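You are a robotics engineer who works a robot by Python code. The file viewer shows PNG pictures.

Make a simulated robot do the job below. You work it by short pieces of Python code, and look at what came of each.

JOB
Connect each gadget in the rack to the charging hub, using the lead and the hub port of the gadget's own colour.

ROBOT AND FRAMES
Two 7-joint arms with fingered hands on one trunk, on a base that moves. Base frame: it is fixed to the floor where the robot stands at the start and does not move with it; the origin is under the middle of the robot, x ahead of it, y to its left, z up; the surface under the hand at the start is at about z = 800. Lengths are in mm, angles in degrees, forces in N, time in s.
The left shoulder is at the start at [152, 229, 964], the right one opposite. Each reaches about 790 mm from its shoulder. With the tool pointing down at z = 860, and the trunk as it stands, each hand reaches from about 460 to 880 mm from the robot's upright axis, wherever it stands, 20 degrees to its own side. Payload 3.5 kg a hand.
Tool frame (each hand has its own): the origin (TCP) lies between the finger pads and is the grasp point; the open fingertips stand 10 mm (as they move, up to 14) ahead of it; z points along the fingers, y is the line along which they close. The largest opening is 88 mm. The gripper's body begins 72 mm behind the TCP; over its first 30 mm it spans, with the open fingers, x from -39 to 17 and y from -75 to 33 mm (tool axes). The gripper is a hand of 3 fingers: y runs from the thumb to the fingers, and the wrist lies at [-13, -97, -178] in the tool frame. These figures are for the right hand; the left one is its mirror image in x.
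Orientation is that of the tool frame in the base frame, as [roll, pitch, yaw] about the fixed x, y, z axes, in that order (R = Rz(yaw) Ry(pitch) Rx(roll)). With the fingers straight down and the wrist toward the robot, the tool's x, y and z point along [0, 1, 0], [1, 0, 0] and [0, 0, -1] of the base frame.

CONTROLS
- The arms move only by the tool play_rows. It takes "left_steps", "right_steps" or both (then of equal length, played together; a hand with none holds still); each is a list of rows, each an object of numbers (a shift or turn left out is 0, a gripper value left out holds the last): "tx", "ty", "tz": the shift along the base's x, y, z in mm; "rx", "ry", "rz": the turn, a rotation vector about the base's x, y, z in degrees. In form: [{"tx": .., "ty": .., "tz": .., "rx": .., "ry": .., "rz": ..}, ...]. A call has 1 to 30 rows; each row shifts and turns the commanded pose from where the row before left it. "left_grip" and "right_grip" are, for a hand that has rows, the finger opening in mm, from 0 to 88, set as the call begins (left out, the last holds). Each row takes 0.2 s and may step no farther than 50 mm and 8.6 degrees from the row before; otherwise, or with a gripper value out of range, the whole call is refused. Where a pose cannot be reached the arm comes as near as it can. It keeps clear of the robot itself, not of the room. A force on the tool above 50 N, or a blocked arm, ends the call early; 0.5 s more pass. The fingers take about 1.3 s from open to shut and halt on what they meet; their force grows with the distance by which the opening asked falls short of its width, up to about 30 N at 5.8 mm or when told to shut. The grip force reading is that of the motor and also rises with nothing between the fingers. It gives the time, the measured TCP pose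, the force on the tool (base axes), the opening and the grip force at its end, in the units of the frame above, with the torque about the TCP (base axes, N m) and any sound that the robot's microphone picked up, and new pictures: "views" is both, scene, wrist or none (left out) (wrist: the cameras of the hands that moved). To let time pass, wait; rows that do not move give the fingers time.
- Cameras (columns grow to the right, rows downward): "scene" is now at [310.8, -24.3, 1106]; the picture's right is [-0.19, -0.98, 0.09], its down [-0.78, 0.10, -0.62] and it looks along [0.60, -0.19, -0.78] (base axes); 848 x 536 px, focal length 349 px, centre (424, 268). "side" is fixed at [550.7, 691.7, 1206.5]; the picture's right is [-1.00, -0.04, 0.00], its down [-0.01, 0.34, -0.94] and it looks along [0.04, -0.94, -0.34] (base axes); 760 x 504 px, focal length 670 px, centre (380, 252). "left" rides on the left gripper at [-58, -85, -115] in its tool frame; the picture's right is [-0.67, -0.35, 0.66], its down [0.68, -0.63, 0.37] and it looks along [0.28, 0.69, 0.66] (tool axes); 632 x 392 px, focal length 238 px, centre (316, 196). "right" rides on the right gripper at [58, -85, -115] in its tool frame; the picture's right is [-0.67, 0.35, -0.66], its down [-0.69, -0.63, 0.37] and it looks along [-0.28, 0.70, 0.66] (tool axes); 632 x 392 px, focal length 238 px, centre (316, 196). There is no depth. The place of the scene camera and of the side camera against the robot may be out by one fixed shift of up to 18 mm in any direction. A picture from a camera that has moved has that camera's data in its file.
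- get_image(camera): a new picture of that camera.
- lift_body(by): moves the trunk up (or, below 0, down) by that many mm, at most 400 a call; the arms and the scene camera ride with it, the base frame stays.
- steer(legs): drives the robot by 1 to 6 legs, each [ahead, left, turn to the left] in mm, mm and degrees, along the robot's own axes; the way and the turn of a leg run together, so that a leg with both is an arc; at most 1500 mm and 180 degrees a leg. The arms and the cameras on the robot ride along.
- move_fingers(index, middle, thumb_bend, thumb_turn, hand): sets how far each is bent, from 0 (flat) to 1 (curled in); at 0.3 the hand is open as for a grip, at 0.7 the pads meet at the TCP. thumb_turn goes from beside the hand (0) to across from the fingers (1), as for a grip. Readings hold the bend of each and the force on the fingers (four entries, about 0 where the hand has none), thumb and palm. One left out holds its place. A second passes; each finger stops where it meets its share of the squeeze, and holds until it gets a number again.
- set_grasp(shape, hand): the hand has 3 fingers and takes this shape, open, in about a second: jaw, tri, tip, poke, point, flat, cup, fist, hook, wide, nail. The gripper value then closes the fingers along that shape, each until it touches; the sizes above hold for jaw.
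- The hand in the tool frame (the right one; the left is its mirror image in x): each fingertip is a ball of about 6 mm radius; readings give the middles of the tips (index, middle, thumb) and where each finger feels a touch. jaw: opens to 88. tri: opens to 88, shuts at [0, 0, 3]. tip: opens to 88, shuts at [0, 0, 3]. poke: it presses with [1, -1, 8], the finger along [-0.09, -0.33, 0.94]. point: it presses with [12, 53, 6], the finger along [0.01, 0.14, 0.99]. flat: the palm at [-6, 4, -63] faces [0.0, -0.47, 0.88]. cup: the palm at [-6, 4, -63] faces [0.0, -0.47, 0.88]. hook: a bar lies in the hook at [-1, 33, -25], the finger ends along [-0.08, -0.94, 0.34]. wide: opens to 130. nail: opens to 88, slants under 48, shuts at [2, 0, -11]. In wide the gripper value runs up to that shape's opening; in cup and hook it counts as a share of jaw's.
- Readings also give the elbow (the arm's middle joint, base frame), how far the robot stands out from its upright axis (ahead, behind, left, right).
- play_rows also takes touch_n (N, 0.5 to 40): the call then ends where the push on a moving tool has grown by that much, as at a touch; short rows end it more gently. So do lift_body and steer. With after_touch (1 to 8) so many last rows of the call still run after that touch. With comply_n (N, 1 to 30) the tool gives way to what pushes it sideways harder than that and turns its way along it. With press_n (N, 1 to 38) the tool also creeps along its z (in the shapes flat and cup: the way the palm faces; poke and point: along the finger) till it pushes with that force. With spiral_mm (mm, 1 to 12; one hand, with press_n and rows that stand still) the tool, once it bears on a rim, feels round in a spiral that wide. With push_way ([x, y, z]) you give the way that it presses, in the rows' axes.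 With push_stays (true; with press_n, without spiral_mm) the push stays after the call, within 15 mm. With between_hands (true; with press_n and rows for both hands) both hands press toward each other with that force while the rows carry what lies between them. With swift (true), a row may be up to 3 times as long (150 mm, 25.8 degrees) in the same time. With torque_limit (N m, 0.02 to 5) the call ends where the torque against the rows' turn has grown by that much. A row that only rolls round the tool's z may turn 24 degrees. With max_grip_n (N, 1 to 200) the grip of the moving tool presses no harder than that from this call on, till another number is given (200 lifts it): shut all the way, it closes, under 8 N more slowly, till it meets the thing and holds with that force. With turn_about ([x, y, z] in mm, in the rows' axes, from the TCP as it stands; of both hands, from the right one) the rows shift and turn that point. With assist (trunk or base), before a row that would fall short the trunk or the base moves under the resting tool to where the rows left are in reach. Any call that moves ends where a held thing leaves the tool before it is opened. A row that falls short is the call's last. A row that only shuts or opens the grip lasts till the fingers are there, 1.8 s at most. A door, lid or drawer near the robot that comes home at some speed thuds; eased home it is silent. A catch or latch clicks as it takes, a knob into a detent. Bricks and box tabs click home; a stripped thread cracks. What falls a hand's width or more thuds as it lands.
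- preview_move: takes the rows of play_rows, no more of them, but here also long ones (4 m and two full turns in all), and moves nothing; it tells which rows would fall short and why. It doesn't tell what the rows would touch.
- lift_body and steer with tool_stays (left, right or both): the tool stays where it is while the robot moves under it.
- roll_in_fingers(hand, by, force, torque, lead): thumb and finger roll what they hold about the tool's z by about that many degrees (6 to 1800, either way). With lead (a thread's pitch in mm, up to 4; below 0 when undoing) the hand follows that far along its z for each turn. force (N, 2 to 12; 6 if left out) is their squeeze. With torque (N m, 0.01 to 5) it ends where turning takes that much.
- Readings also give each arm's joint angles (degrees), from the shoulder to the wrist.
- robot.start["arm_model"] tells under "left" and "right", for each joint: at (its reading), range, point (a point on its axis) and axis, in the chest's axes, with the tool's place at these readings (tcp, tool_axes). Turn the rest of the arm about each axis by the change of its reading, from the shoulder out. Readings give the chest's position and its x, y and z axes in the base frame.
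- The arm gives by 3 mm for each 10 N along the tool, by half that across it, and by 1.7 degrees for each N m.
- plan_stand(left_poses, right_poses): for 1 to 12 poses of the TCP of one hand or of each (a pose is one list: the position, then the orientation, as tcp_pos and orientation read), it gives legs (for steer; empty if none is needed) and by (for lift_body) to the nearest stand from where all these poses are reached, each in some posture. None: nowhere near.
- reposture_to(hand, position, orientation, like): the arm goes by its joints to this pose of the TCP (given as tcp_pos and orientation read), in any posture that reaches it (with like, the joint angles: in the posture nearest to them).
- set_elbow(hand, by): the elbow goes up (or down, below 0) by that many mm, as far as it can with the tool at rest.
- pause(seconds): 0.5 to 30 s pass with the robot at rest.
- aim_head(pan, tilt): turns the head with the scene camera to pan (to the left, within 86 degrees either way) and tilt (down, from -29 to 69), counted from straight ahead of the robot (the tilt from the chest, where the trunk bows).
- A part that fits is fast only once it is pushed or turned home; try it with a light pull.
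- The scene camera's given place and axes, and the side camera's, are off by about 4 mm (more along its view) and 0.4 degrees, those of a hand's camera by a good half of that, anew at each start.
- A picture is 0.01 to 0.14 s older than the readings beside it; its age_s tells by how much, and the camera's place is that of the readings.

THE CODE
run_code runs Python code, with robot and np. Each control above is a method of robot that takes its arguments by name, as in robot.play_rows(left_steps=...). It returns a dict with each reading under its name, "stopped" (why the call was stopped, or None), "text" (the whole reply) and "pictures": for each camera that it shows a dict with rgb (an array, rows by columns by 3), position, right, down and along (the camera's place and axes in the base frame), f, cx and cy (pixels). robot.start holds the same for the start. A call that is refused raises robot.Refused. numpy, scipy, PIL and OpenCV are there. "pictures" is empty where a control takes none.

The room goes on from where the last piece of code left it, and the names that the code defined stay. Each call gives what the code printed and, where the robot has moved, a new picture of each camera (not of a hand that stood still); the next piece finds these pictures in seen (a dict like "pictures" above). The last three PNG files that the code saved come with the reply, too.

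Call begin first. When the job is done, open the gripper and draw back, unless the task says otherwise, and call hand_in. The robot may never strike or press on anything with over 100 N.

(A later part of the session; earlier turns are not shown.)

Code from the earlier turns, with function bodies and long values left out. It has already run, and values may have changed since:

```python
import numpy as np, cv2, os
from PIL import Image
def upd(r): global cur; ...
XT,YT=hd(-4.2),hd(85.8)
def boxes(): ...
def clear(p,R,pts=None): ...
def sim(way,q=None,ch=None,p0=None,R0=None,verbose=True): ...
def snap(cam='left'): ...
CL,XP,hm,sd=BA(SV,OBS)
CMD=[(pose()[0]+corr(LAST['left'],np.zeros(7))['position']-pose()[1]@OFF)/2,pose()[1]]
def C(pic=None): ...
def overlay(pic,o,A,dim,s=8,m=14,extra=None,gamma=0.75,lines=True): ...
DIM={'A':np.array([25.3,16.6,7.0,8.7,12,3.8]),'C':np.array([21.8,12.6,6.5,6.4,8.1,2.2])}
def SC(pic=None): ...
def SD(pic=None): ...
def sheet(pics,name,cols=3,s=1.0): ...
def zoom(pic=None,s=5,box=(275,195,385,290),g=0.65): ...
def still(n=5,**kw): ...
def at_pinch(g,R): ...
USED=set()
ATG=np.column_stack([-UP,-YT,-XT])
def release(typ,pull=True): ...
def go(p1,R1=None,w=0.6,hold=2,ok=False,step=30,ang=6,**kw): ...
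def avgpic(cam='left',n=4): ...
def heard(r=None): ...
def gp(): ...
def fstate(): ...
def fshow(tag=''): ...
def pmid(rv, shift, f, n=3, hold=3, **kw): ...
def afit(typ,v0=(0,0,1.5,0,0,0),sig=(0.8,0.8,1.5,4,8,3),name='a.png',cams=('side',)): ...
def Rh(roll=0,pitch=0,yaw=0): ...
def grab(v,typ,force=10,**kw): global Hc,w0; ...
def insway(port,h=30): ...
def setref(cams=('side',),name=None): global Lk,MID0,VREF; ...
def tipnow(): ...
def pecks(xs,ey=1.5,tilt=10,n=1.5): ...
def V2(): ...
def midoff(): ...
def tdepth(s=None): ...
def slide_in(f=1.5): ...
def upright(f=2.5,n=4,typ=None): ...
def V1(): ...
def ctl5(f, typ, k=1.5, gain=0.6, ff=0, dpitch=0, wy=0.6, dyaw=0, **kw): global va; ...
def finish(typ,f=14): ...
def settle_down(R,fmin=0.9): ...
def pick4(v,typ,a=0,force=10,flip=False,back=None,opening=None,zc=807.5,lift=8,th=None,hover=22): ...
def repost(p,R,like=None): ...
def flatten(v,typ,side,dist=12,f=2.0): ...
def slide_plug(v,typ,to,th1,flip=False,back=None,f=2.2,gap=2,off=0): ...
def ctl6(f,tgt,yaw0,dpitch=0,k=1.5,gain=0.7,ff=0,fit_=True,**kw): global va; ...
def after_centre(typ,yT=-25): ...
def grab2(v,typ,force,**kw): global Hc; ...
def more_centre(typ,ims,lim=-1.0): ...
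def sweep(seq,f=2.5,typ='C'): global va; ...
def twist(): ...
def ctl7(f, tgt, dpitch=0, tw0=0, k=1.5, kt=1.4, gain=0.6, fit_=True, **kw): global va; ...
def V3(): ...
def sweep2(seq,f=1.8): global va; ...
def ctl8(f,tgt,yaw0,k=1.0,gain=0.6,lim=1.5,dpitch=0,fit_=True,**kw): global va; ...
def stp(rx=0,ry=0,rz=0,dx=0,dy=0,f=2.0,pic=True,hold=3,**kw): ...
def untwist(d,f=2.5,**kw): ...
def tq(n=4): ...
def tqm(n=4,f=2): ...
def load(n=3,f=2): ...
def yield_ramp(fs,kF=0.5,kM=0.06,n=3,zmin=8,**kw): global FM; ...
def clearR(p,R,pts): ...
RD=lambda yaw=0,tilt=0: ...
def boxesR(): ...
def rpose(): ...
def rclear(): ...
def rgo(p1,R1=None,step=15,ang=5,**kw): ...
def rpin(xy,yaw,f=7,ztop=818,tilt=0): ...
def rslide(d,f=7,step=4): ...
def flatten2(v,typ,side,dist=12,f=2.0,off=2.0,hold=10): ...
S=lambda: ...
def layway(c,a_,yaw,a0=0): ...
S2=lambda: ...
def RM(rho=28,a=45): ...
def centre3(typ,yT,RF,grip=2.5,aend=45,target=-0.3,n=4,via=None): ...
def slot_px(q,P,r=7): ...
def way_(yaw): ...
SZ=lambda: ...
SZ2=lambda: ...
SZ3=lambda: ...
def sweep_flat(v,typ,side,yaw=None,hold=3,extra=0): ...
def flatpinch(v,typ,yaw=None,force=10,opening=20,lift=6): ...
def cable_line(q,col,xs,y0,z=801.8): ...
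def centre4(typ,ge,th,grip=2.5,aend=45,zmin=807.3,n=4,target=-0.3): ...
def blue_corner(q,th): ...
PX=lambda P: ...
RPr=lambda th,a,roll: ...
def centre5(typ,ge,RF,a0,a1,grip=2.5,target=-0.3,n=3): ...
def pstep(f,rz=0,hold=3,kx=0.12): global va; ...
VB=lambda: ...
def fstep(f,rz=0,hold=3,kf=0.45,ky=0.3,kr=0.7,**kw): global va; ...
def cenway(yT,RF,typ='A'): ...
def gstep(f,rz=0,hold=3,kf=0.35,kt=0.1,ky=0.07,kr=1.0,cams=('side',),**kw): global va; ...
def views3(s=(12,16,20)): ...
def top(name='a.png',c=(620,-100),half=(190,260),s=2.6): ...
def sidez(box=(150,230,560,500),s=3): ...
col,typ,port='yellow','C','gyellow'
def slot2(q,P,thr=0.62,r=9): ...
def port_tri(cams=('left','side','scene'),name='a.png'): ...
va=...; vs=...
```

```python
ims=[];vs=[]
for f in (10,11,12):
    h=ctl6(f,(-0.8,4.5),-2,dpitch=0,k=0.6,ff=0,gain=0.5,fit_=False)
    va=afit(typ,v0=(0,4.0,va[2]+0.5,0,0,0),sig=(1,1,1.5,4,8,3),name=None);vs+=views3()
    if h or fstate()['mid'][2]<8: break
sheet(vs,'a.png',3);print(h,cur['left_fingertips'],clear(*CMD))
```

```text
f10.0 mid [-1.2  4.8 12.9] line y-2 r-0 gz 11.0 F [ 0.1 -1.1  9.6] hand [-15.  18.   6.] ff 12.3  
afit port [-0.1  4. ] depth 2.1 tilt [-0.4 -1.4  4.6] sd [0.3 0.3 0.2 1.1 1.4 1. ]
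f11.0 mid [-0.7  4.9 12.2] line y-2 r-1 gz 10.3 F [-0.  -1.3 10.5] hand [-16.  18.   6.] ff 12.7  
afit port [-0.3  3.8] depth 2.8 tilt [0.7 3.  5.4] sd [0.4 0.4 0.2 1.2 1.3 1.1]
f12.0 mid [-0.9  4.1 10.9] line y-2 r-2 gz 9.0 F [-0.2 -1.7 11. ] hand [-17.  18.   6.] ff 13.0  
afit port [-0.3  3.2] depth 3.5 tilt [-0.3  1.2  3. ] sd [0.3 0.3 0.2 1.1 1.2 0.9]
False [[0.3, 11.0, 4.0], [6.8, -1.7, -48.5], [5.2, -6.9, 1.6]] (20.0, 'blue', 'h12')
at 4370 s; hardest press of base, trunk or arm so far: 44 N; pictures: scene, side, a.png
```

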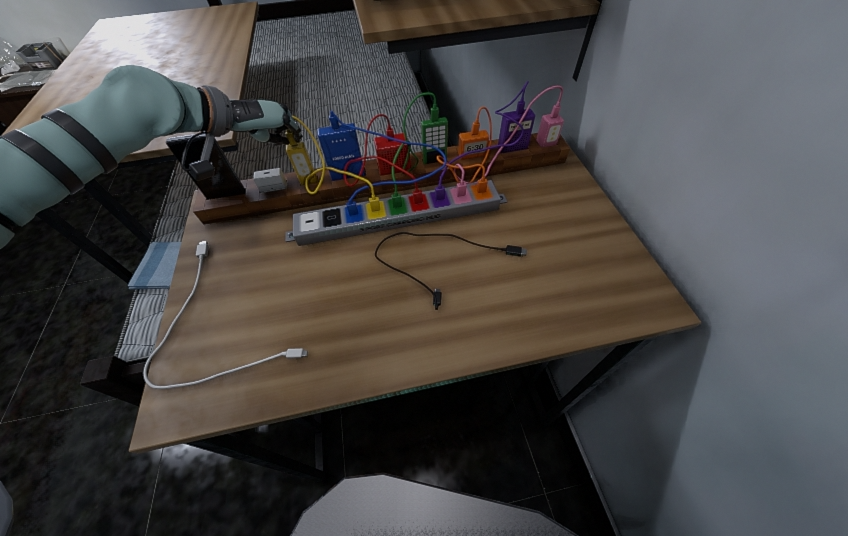

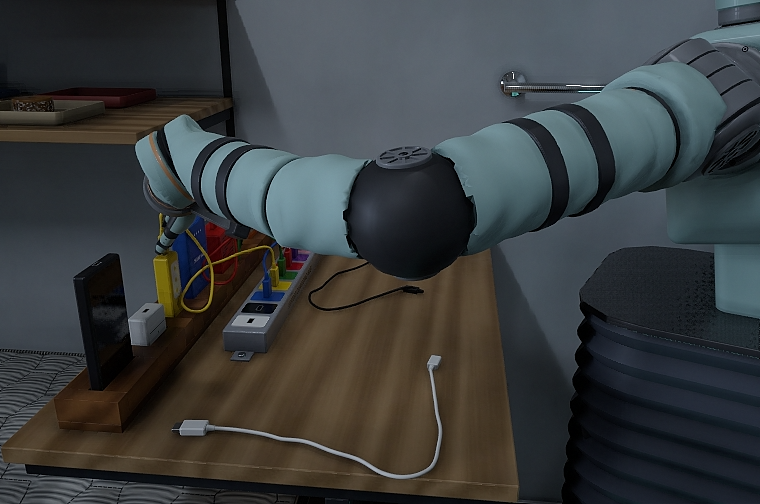

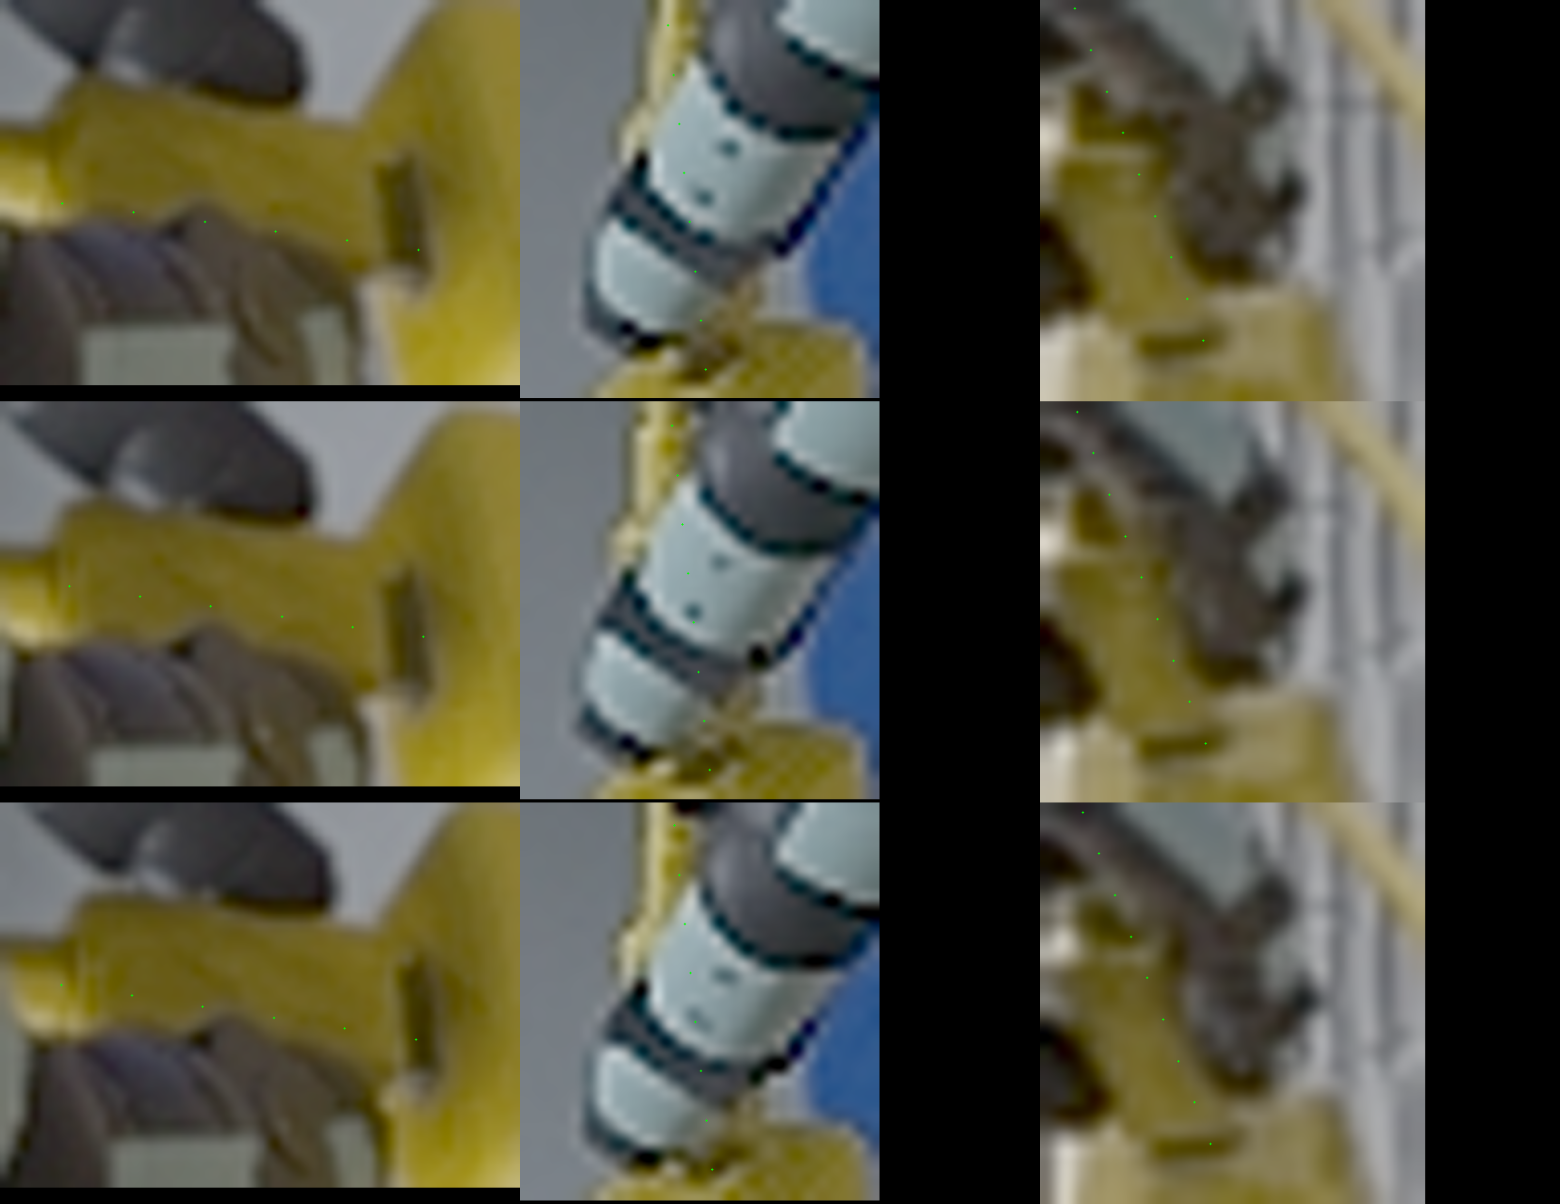

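```python
ims=[];vs=[]
for f in (12.5,13,13.5):
    h=ctl6(f,(-0.8,3.3),-2,dpitch=0,k=0.3,ff=0,gain=0.5,fit_=False)
    va=afit(typ,v0=(0,3.0,va[2]+0.7,0,0,0),sig=(1,1,1.5,4,8,3),name=None);vs+=views3()
    if h or fstate()['mid'][2]<7.5: break
sheet(vs,'a.png',3);print(h,cur['left_fingertips'],clear(*CMD))
```

```text
f12.5 mid [-1.  3.  8.] line y-5 r-0 gz 5.8 F [ 0.1 -1.2 10.4] hand [-17.  18.   6.] ff 13.2  ['heard: snap']
afit port [-0.7  2.4] depth 5.2 tilt [-0.8  1.4  3.2] sd [0.6 0.4 0.2 1.3 1.7 1. ]
True [[0.3, 11.0, 4.0], [6.8, -1.7, -48.5], [6.3, -6.8, 1.4]] (19.8, 'blue', 'h12')
at 4371 s; hardest press of base, trunk or arm so far: 44 N; pictures: scene, left, side, a.png
```

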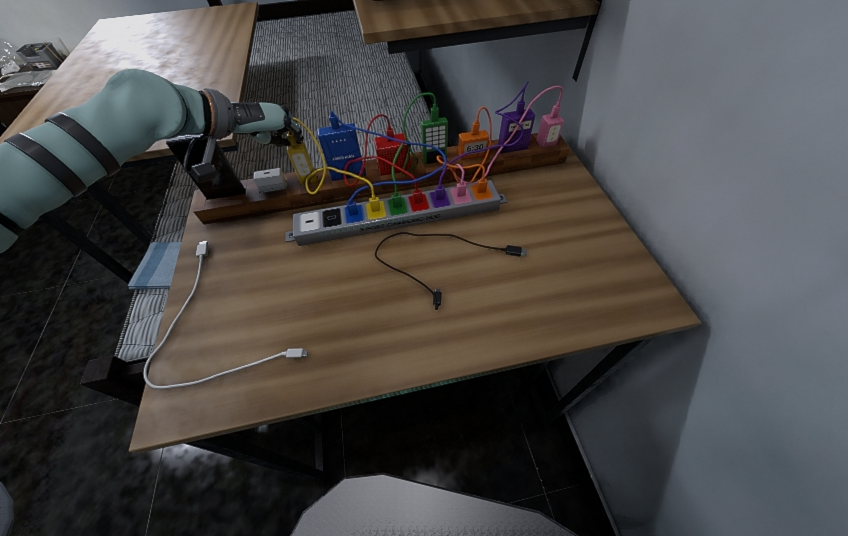

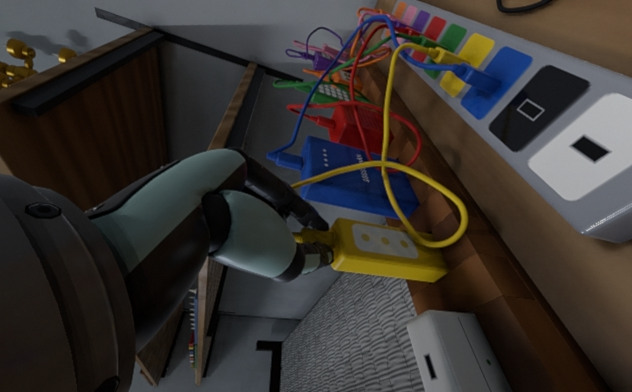

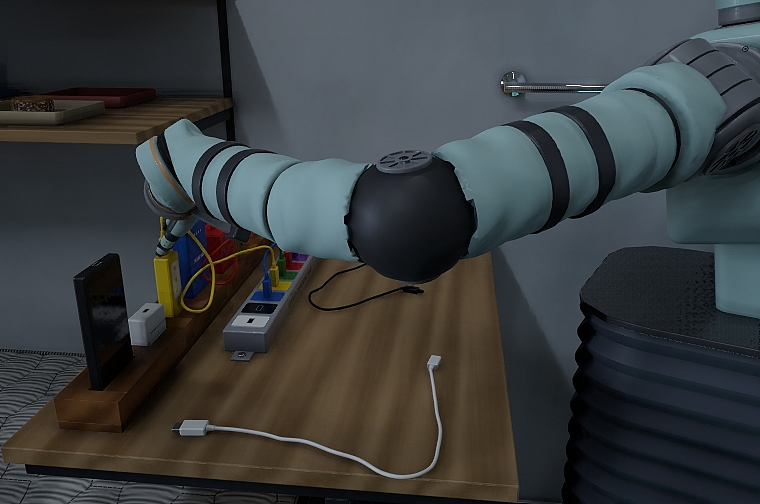

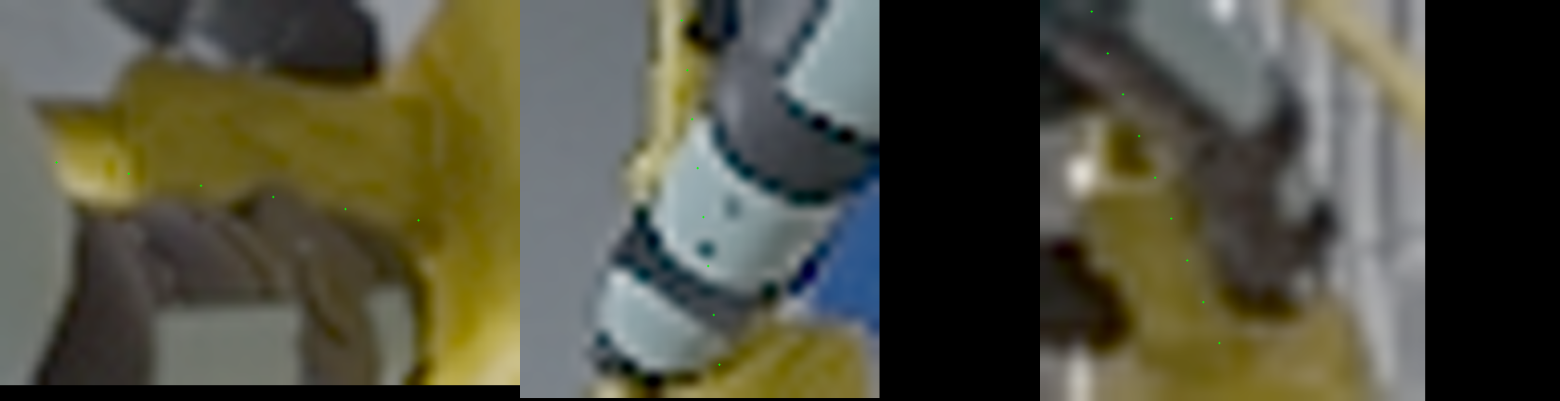

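```python
pmid([0,0,0],-YT*0.8,12,n=1,hold=3);fshow('home')
pmid(XT*4,-YT*1.0,4,n=2,hold=4);fshow('ease')
pmid(XT*2,[0,0,0],2,n=1,hold=4,left_grip=0,max_grip_n=4);fshow('ease2')
release(typ,pull=False);USED.add(port)
go(CMD[0]+[-30,0,40],step=10)
sheet([overlay(SD(avgpic('side',3)),XP[port],ATG,DIM[typ],s=8,m=16,gamma=0.6),overlay(C(snap()),XP[port],ATG,DIM[typ],s=6,m=16,gamma=0.5)],'a.png',2)
```

```text
home mid [-0.9  2.8  8. ] line y-5 r-0 gz 5.8 F [-0.6 -1.7 12. ] hand [-17.  18.   6.] ff 13.1  
ease mid [-1.4  2.3  8.4] line y4 r-1 gz 7.1 F [ 0.1 -1.2  4.5] hand [-13.  18.   6.] ff 12.3  
ease2 mid [-1.9  3.   8.5] line y6 r-2 gz 7.8 F [ 0.3 -1.   3.2] hand [-11.  18.   7.] ff 6.4  
t 4381.4 stop None dev [ 0.81 -0.34  1.3 ] [ 0.03  0.   -0.01] F [-0.2, -0.3, -0.3] [0.04, 0.04, 0.28] w 22.4 gf 0.0 ff [0.0, 0.1, 0.0, 0.1, 0.1, 0.0] q [ 54.  81. -38.  92. 111. -49. -33.] 
at 4383 s; hardest press of base, trunk or arm so far: 44 N; pictures: scene, left, side, a.png
```

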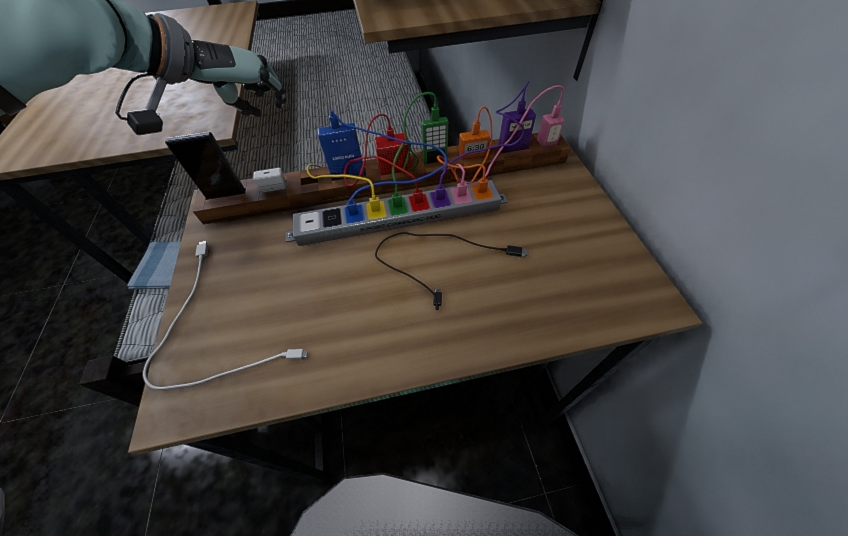

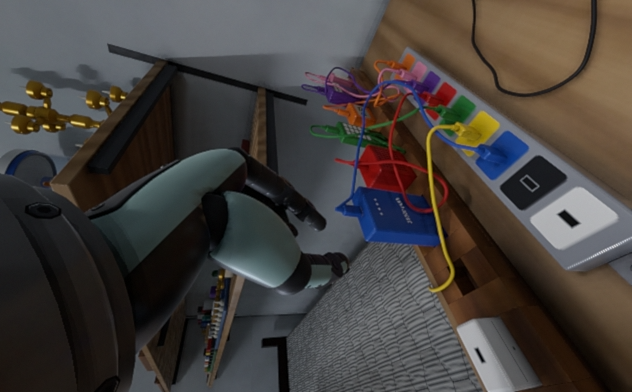

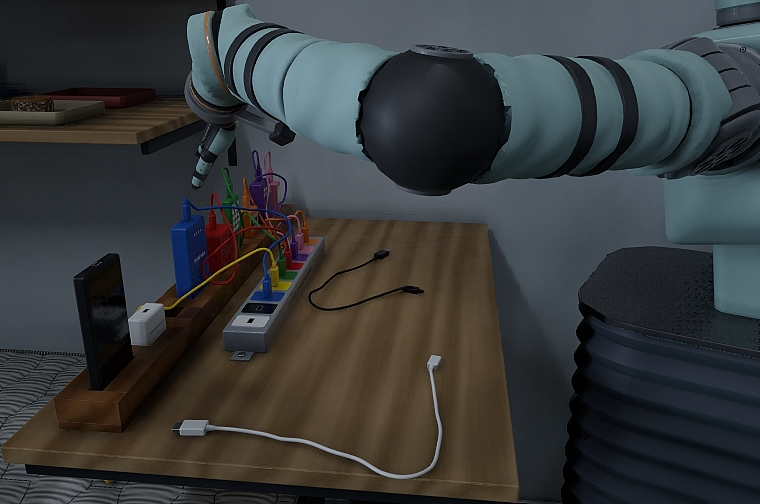

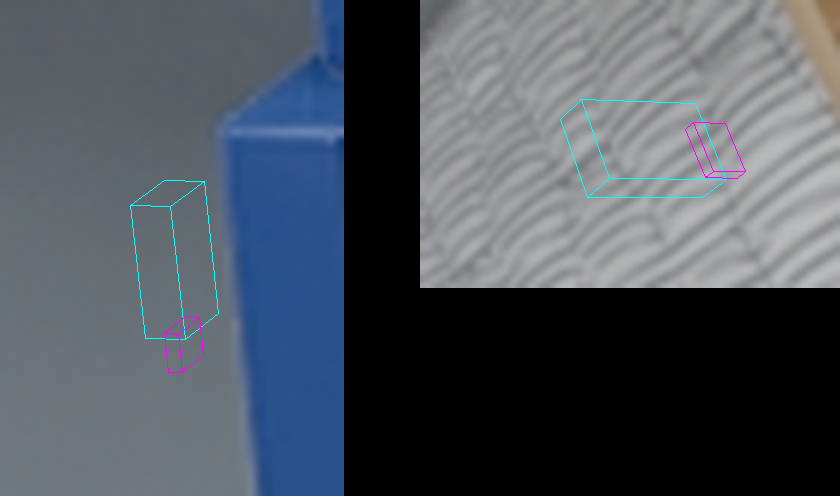

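```python
print(cur['text'][:1500])
sd=SD(avgpic('side',4));sc=SC(avgpic('scene',4));w=avgpic(n=3)
Image.fromarray(zoom(sd,4,(0,220,330,504),0.55)).save('a.png')
Image.fromarray(zoom(sc,6,(200,110,420,250),0.6)).save('b.png')
Image.fromarray(zoom(w,5,(340,100,600,392),0.6)).save('c.png')
```

```text
time_s: 4382.9
left_tcp_pos: [785.9, -82.3, 1018.1]
left_orientation: [169.4, -26.0, 8.6]
left_ft_force: [0.4, 0.3, -1.1]
left_mean force: [-0.4, 0.52, 0.3]
left_wrist_torque: [-0.03, -0.02, -0.02]
left_width: 22.4
left_grasp_force: 0.1
left_shape: tip
left_bend: [0.6, 0.93, 0.59, 1.0]
left_finger forces: [0.0, 0.0, 0.1, 0.1, 0.0, 0.0]
left_fingertips: [[0.2, 15.5, 2.5], [7.6, -2.5, -38.3], [0.1, -17.8, 2.6]]
left_joint angles: [55.7, 87.5, -36.4, 100.4, 111.1, -50.2, -25.4]
left_elbow: [526.6, 257.2, 1135.8]
right_tcp_pos: [-11.4, -375.0, 341.1]
right_orientation: [-136.4, 2.9, 36.0]
right_ft_force: [-1.0, 0.3, -0.4]
right_mean force: [-0.15, 0.38, -0.05]
right_wrist_torque: [0.01, 0.0, 0.03]
right_width: 19.2
right_grasp_force: 0.1
right_shape: tip
right_bend: [0.6, 0.93, 0.6, 1.0]
right_finger forces: [0.0, 0.0, 0.0, 0.0, 0.1, 0.0]
right_fingertips: [[-0.1, 15.3, 3.5], [-7.2, -2.9, -39.9], [-0.5, -17.1, 1.6]]
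right_joint angles: [-4.6, 8.9, -4.8, 31.1, 28.4, -28.5, 18.2]
right_elbow: [-15.7, -364.4, 819.1]
left joints allow a turn about the tool's z of: [220.0, -120.0]
trunk travel left (down, up): [-198.0, 257.0]
robot x, y, heading: [107.6, -106.8, -28.6]
stands out: [607.0, 253.0, 581.0, 367.0]
chest position: [131.0, -118.7, 1119.5]
chest axes: [[0.8663, -0.4678, -0.1753], [0.4751, 0.88, -0.0008], [0.1546, -0.0826, 0.9845]]
head pan, tilt: [12.0, 45.0]
heard: thud
hardest press of base, trunk or arm so far: 44 N
stops so far: 1
at 4383 s; hardest press of base, trunk or arm so far: 44 N; pictures: a.png, b.png, c.png
```

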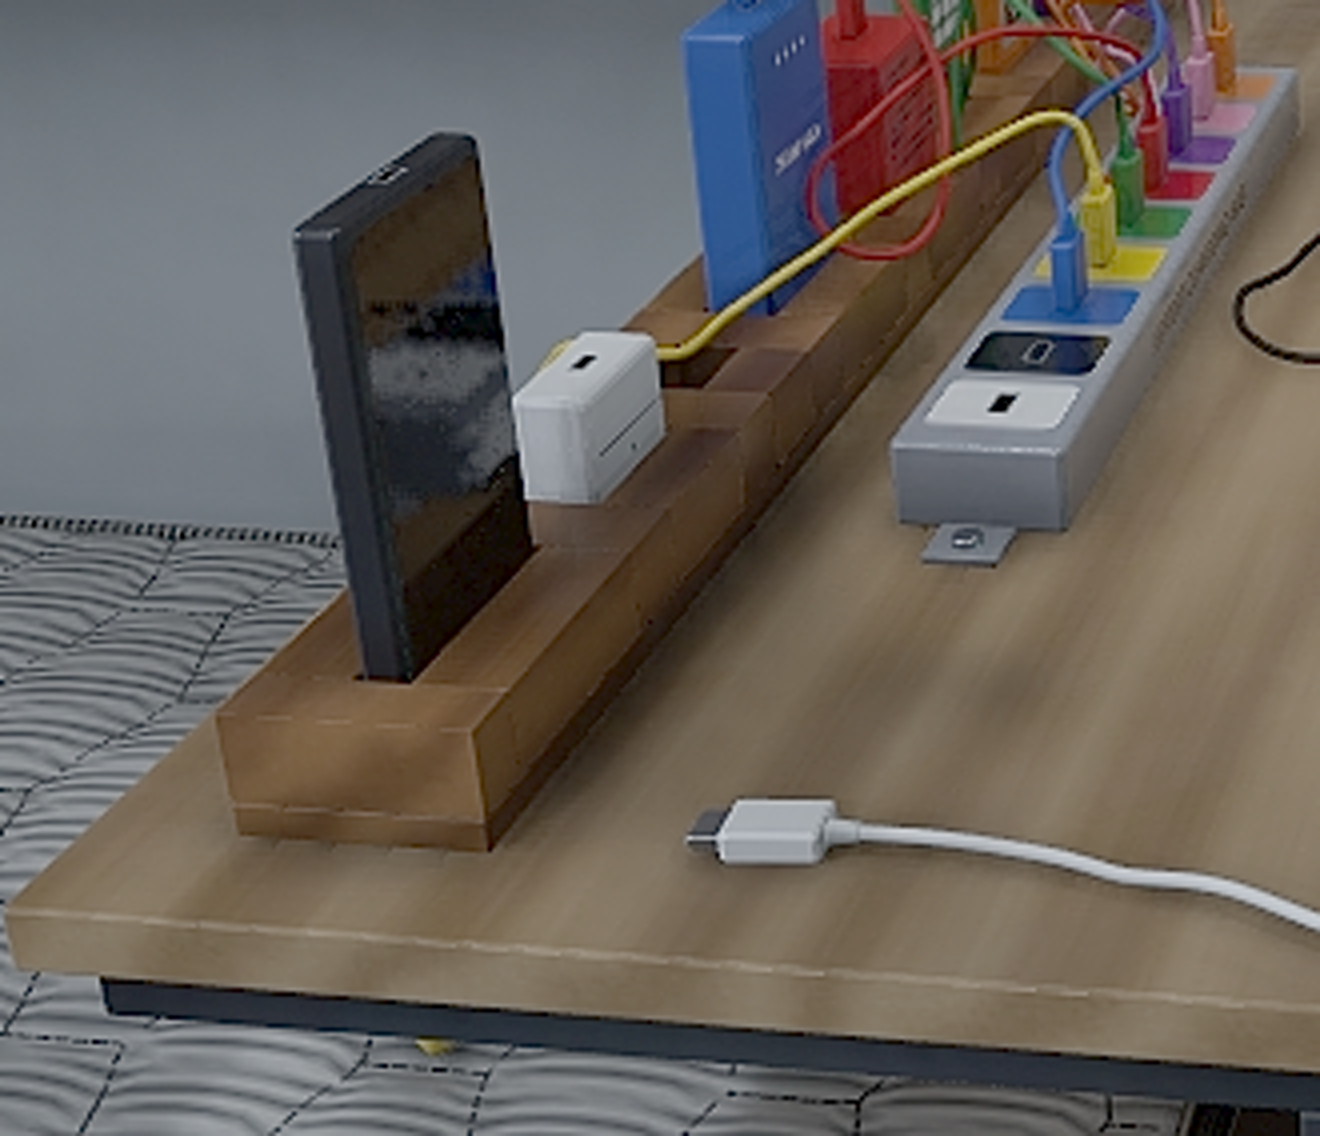

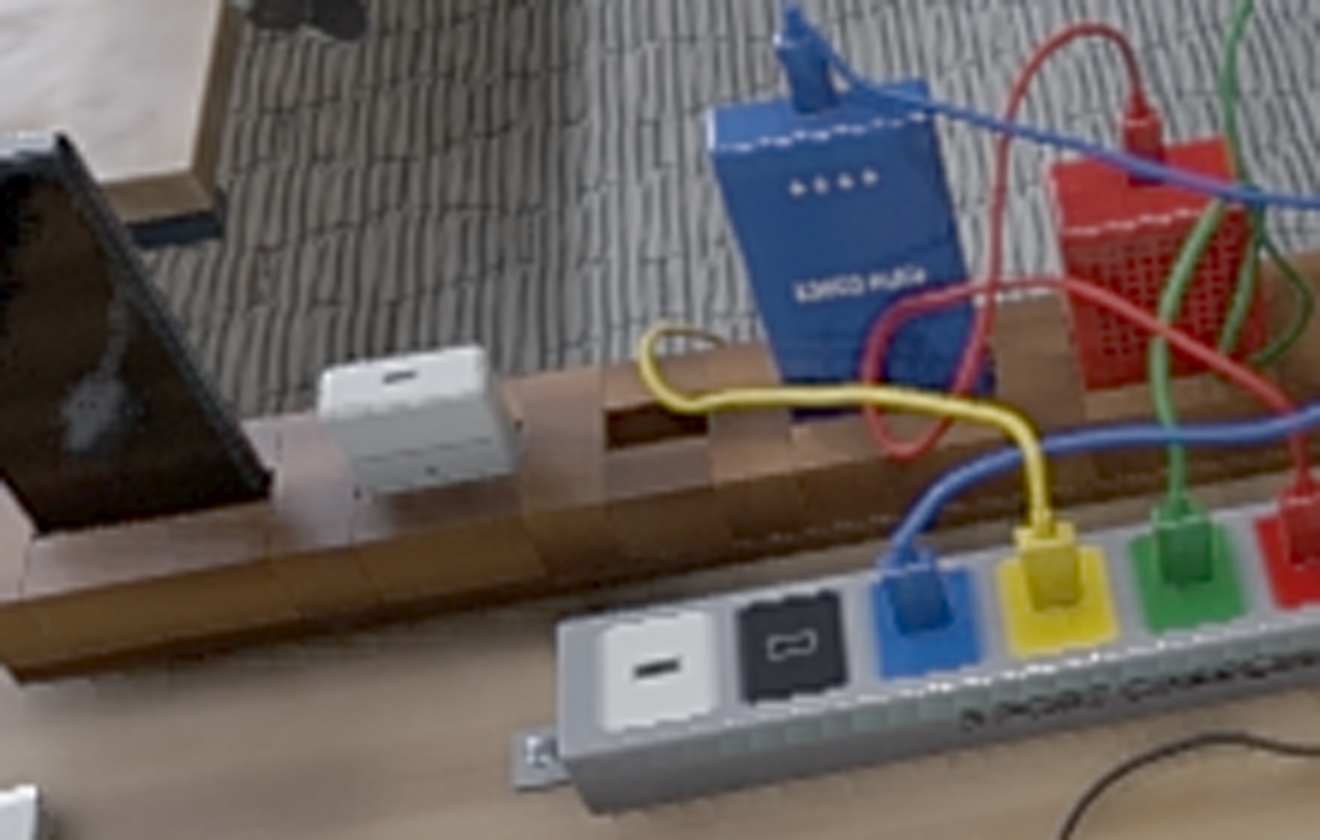

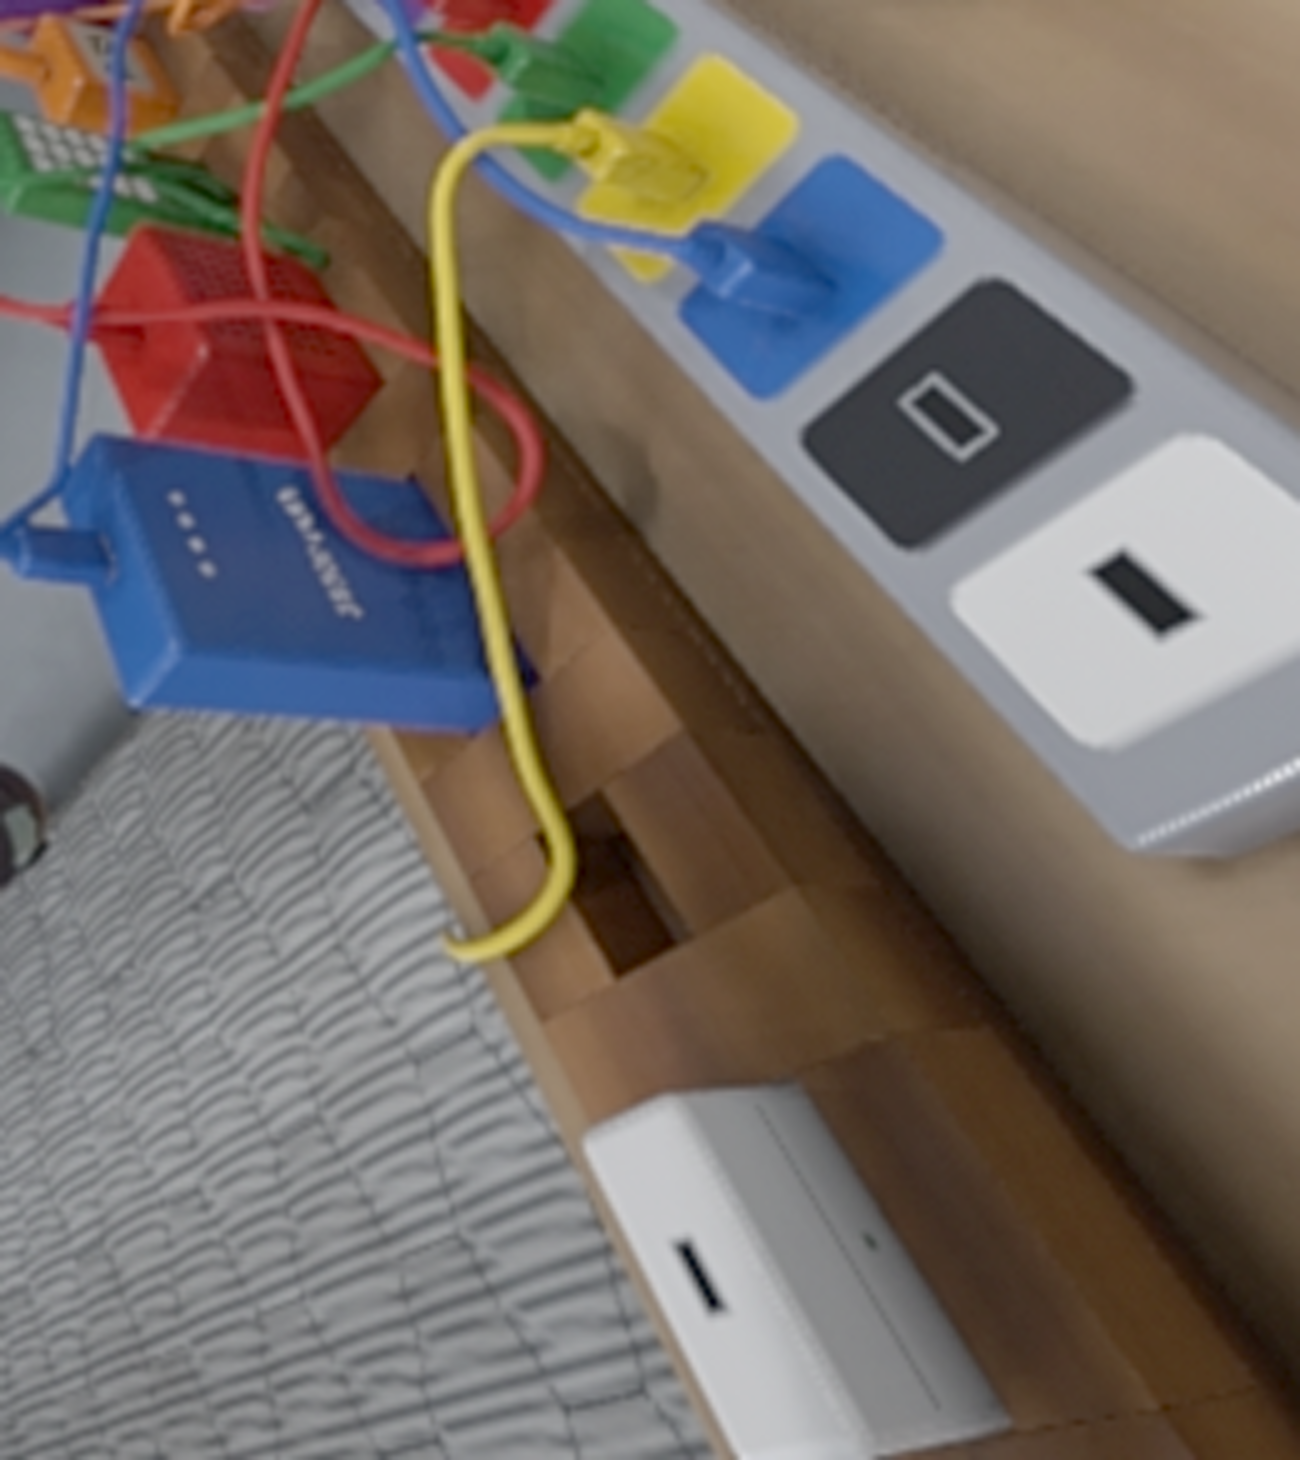

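```python
ims=[]
for i in range(3):
    upd(robot.pause(seconds=0.5));print(heard());ims.append(zoom(SD(snap('side')),4,(40,430,240,504),0.6))
sheet(ims,'a.png',1)
print([ (n,np.round(lo),np.round(hi)) for n,lo,hi in boxes()])
```

```text
[]
[]
[]
[('table', array([ 430, -620,  760]), array([900, 228, 800])), ('wall', array([-2000, -2000,     0]), array([2000, -602, 3000])), ('shelf', array([ 945, -620, 1000]), array([2000, -180, 2000])), ('hub', array([ 712, -378,  800]), array([775,   6, 835])), ('rack', array([ 815, -590,  800]), array([895, 190, 836])), ('rail', array([-260, -610, 1060]), array([ 420, -520, 1110])), ('black', array([842.,  89., 800.]), array([854., 163., 961.])), ('white', array([835.,  11., 800.]), array([859.,  65., 869.])), ('yellow', array([836., -47., 800.]), array([860., -15., 916.])), ('blue', array([ 836., -143.,  800.]), array([860., -73., 936.])), ('red', array([ 824., -232.,  800.]), array([ 872., -168.,  896.])), ('green', array([ 838., -307.,  800.]), array([ 858., -259.,  923.])), ('orange', array([ 833., -393.,  800.]), array([ 863., -333.,  881.])), ('purple', array([ 832., -483.,  800.]), array([ 864., -413.,  911.])), ('pink', array([ 834., -539.,  800.]), array([ 862., -505.,  891.]))]
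at 4384 s; hardest press of base, trunk or arm so far: 44 N; pictures: scene, side, a.png
```

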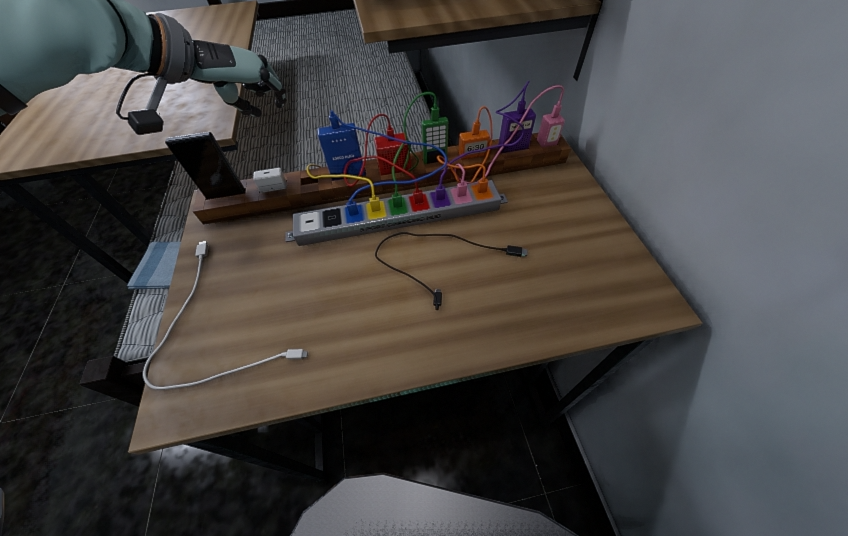

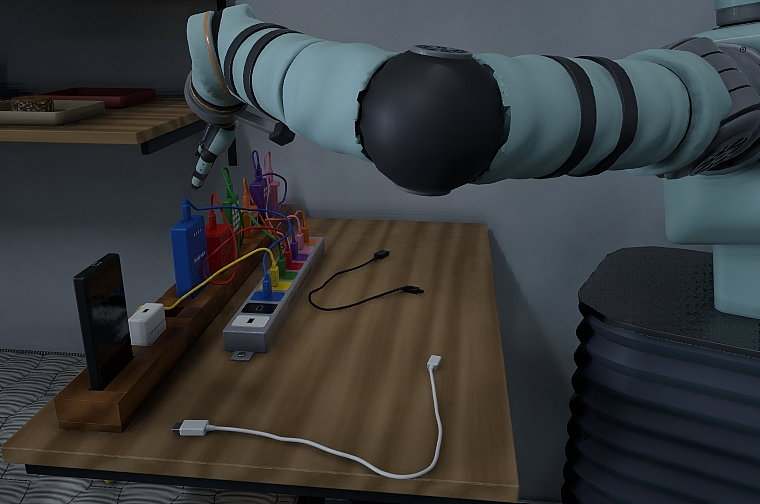

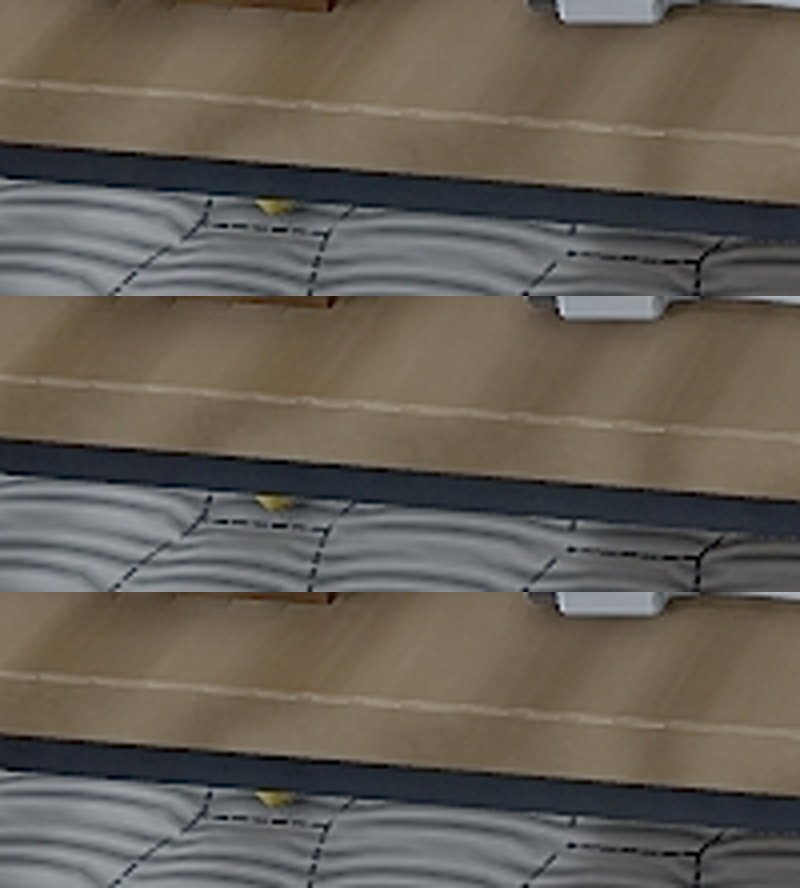

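```python
way=[at_pinch([850,-70,1040],Rh(0,20,0)),at_pinch([935,-80,1040],Rh(0,20,0))]
_=sim(way)
for w_ in way: go(*w_,step=15)
w=C(avgpic(n=3));print(w['position'])
Image.fromarray(zoom(w,2.4,(0,0,632,392),0.6)).save('a.png')
```

```text
[ 848.74  -69.91 1042.72] q [ 72.  75. -40.  73. 124. -78. -40.] err 0.0 elb [ 567.  192. 1131.] (102.2, 'blue', 'h12')
   [ 933.74  -79.91 1042.72] q [ 94.  51. -42.  15. 123. -90. -66.] err 0.3 elb [ 594.   49. 1165.] (102.2, 'blue', 'h12')
[ 839.44   11.04 1120.24]
at 4388 s; hardest press of base, trunk or arm so far: 44 N; pictures: scene, left, side, a.png
```

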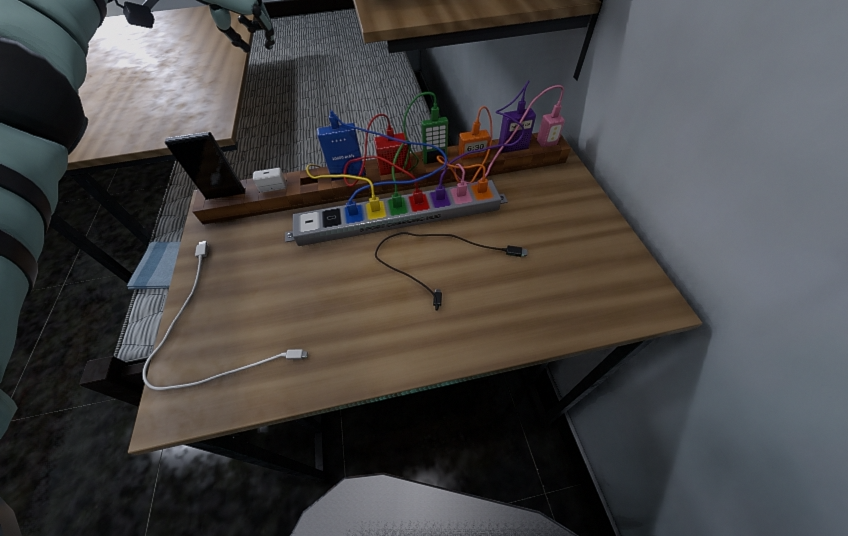

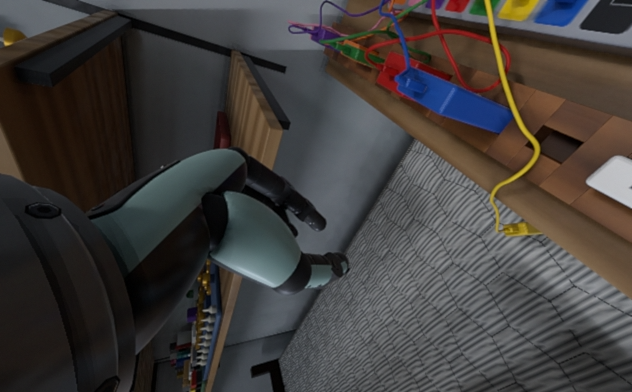

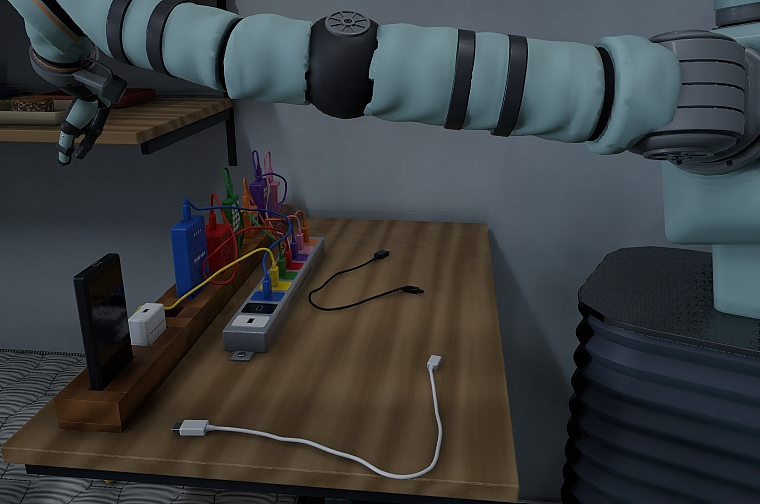

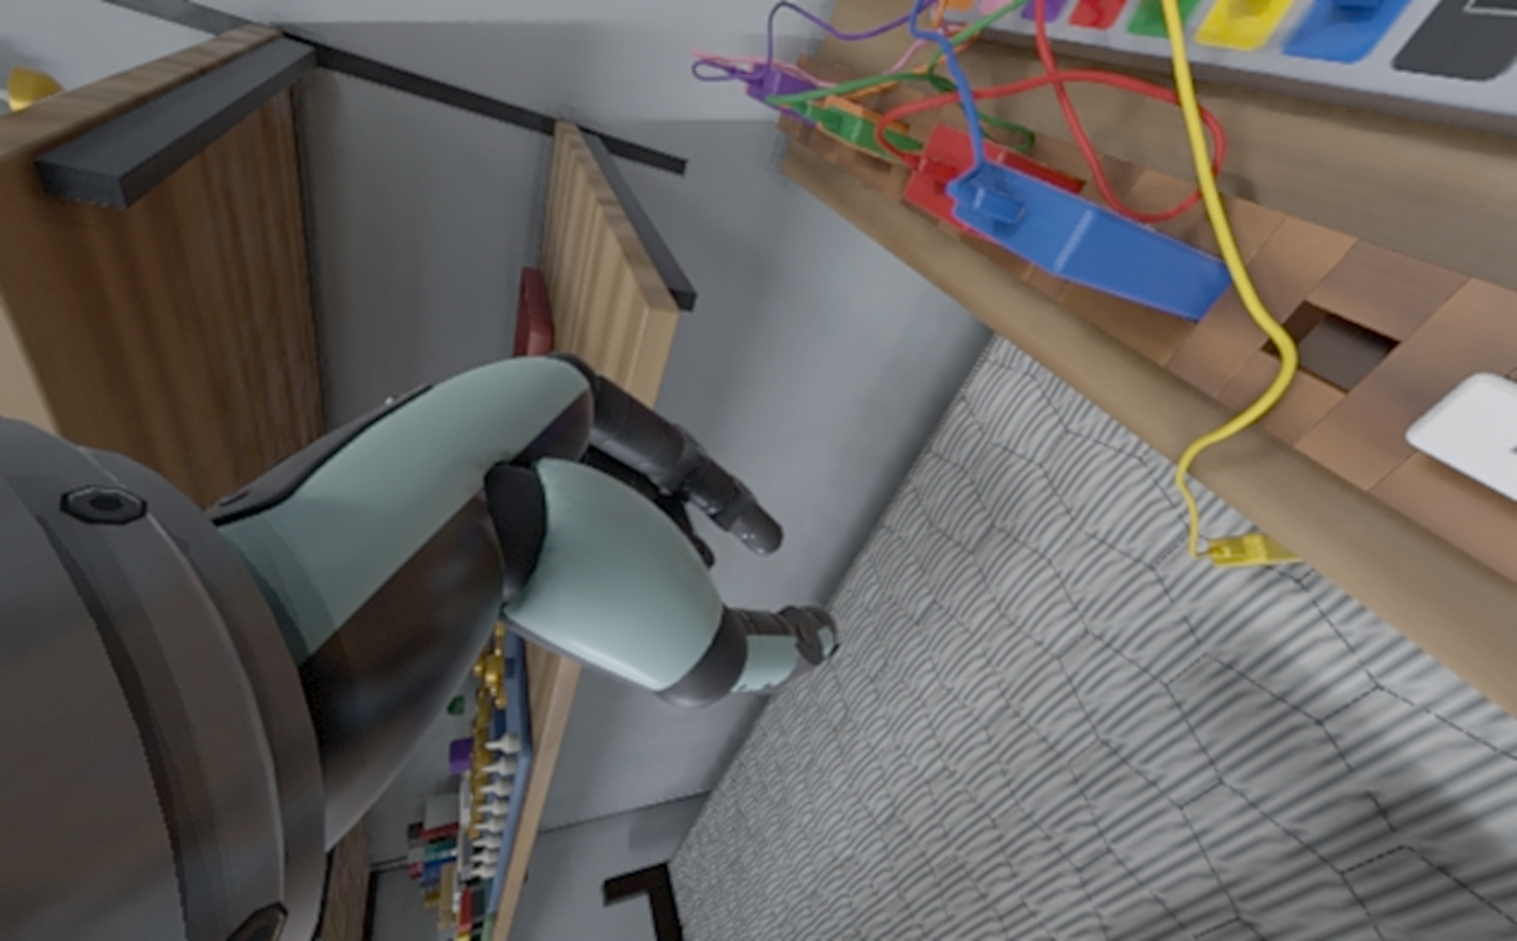

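```python
W1=C(avgpic(n=4))
go(*at_pinch([925,40,1060],Rh(0,25,10)),step=15)
W2=C(avgpic(n=4));print(W1['position'],W2['position'])
Image.fromarray(zoom(W1,10,(470,120,590,260),0.7)).save('a.png')
Image.fromarray(zoom(W2,2.4,(0,0,632,392),0.6)).save('b.png')
```

```text
[ 839.44   11.04 1120.24] [ 822.83  112.21 1154.13]
at 4391 s; hardest press of base, trunk or arm so far: 44 N; pictures: scene, left, side, a.png, b.png
```

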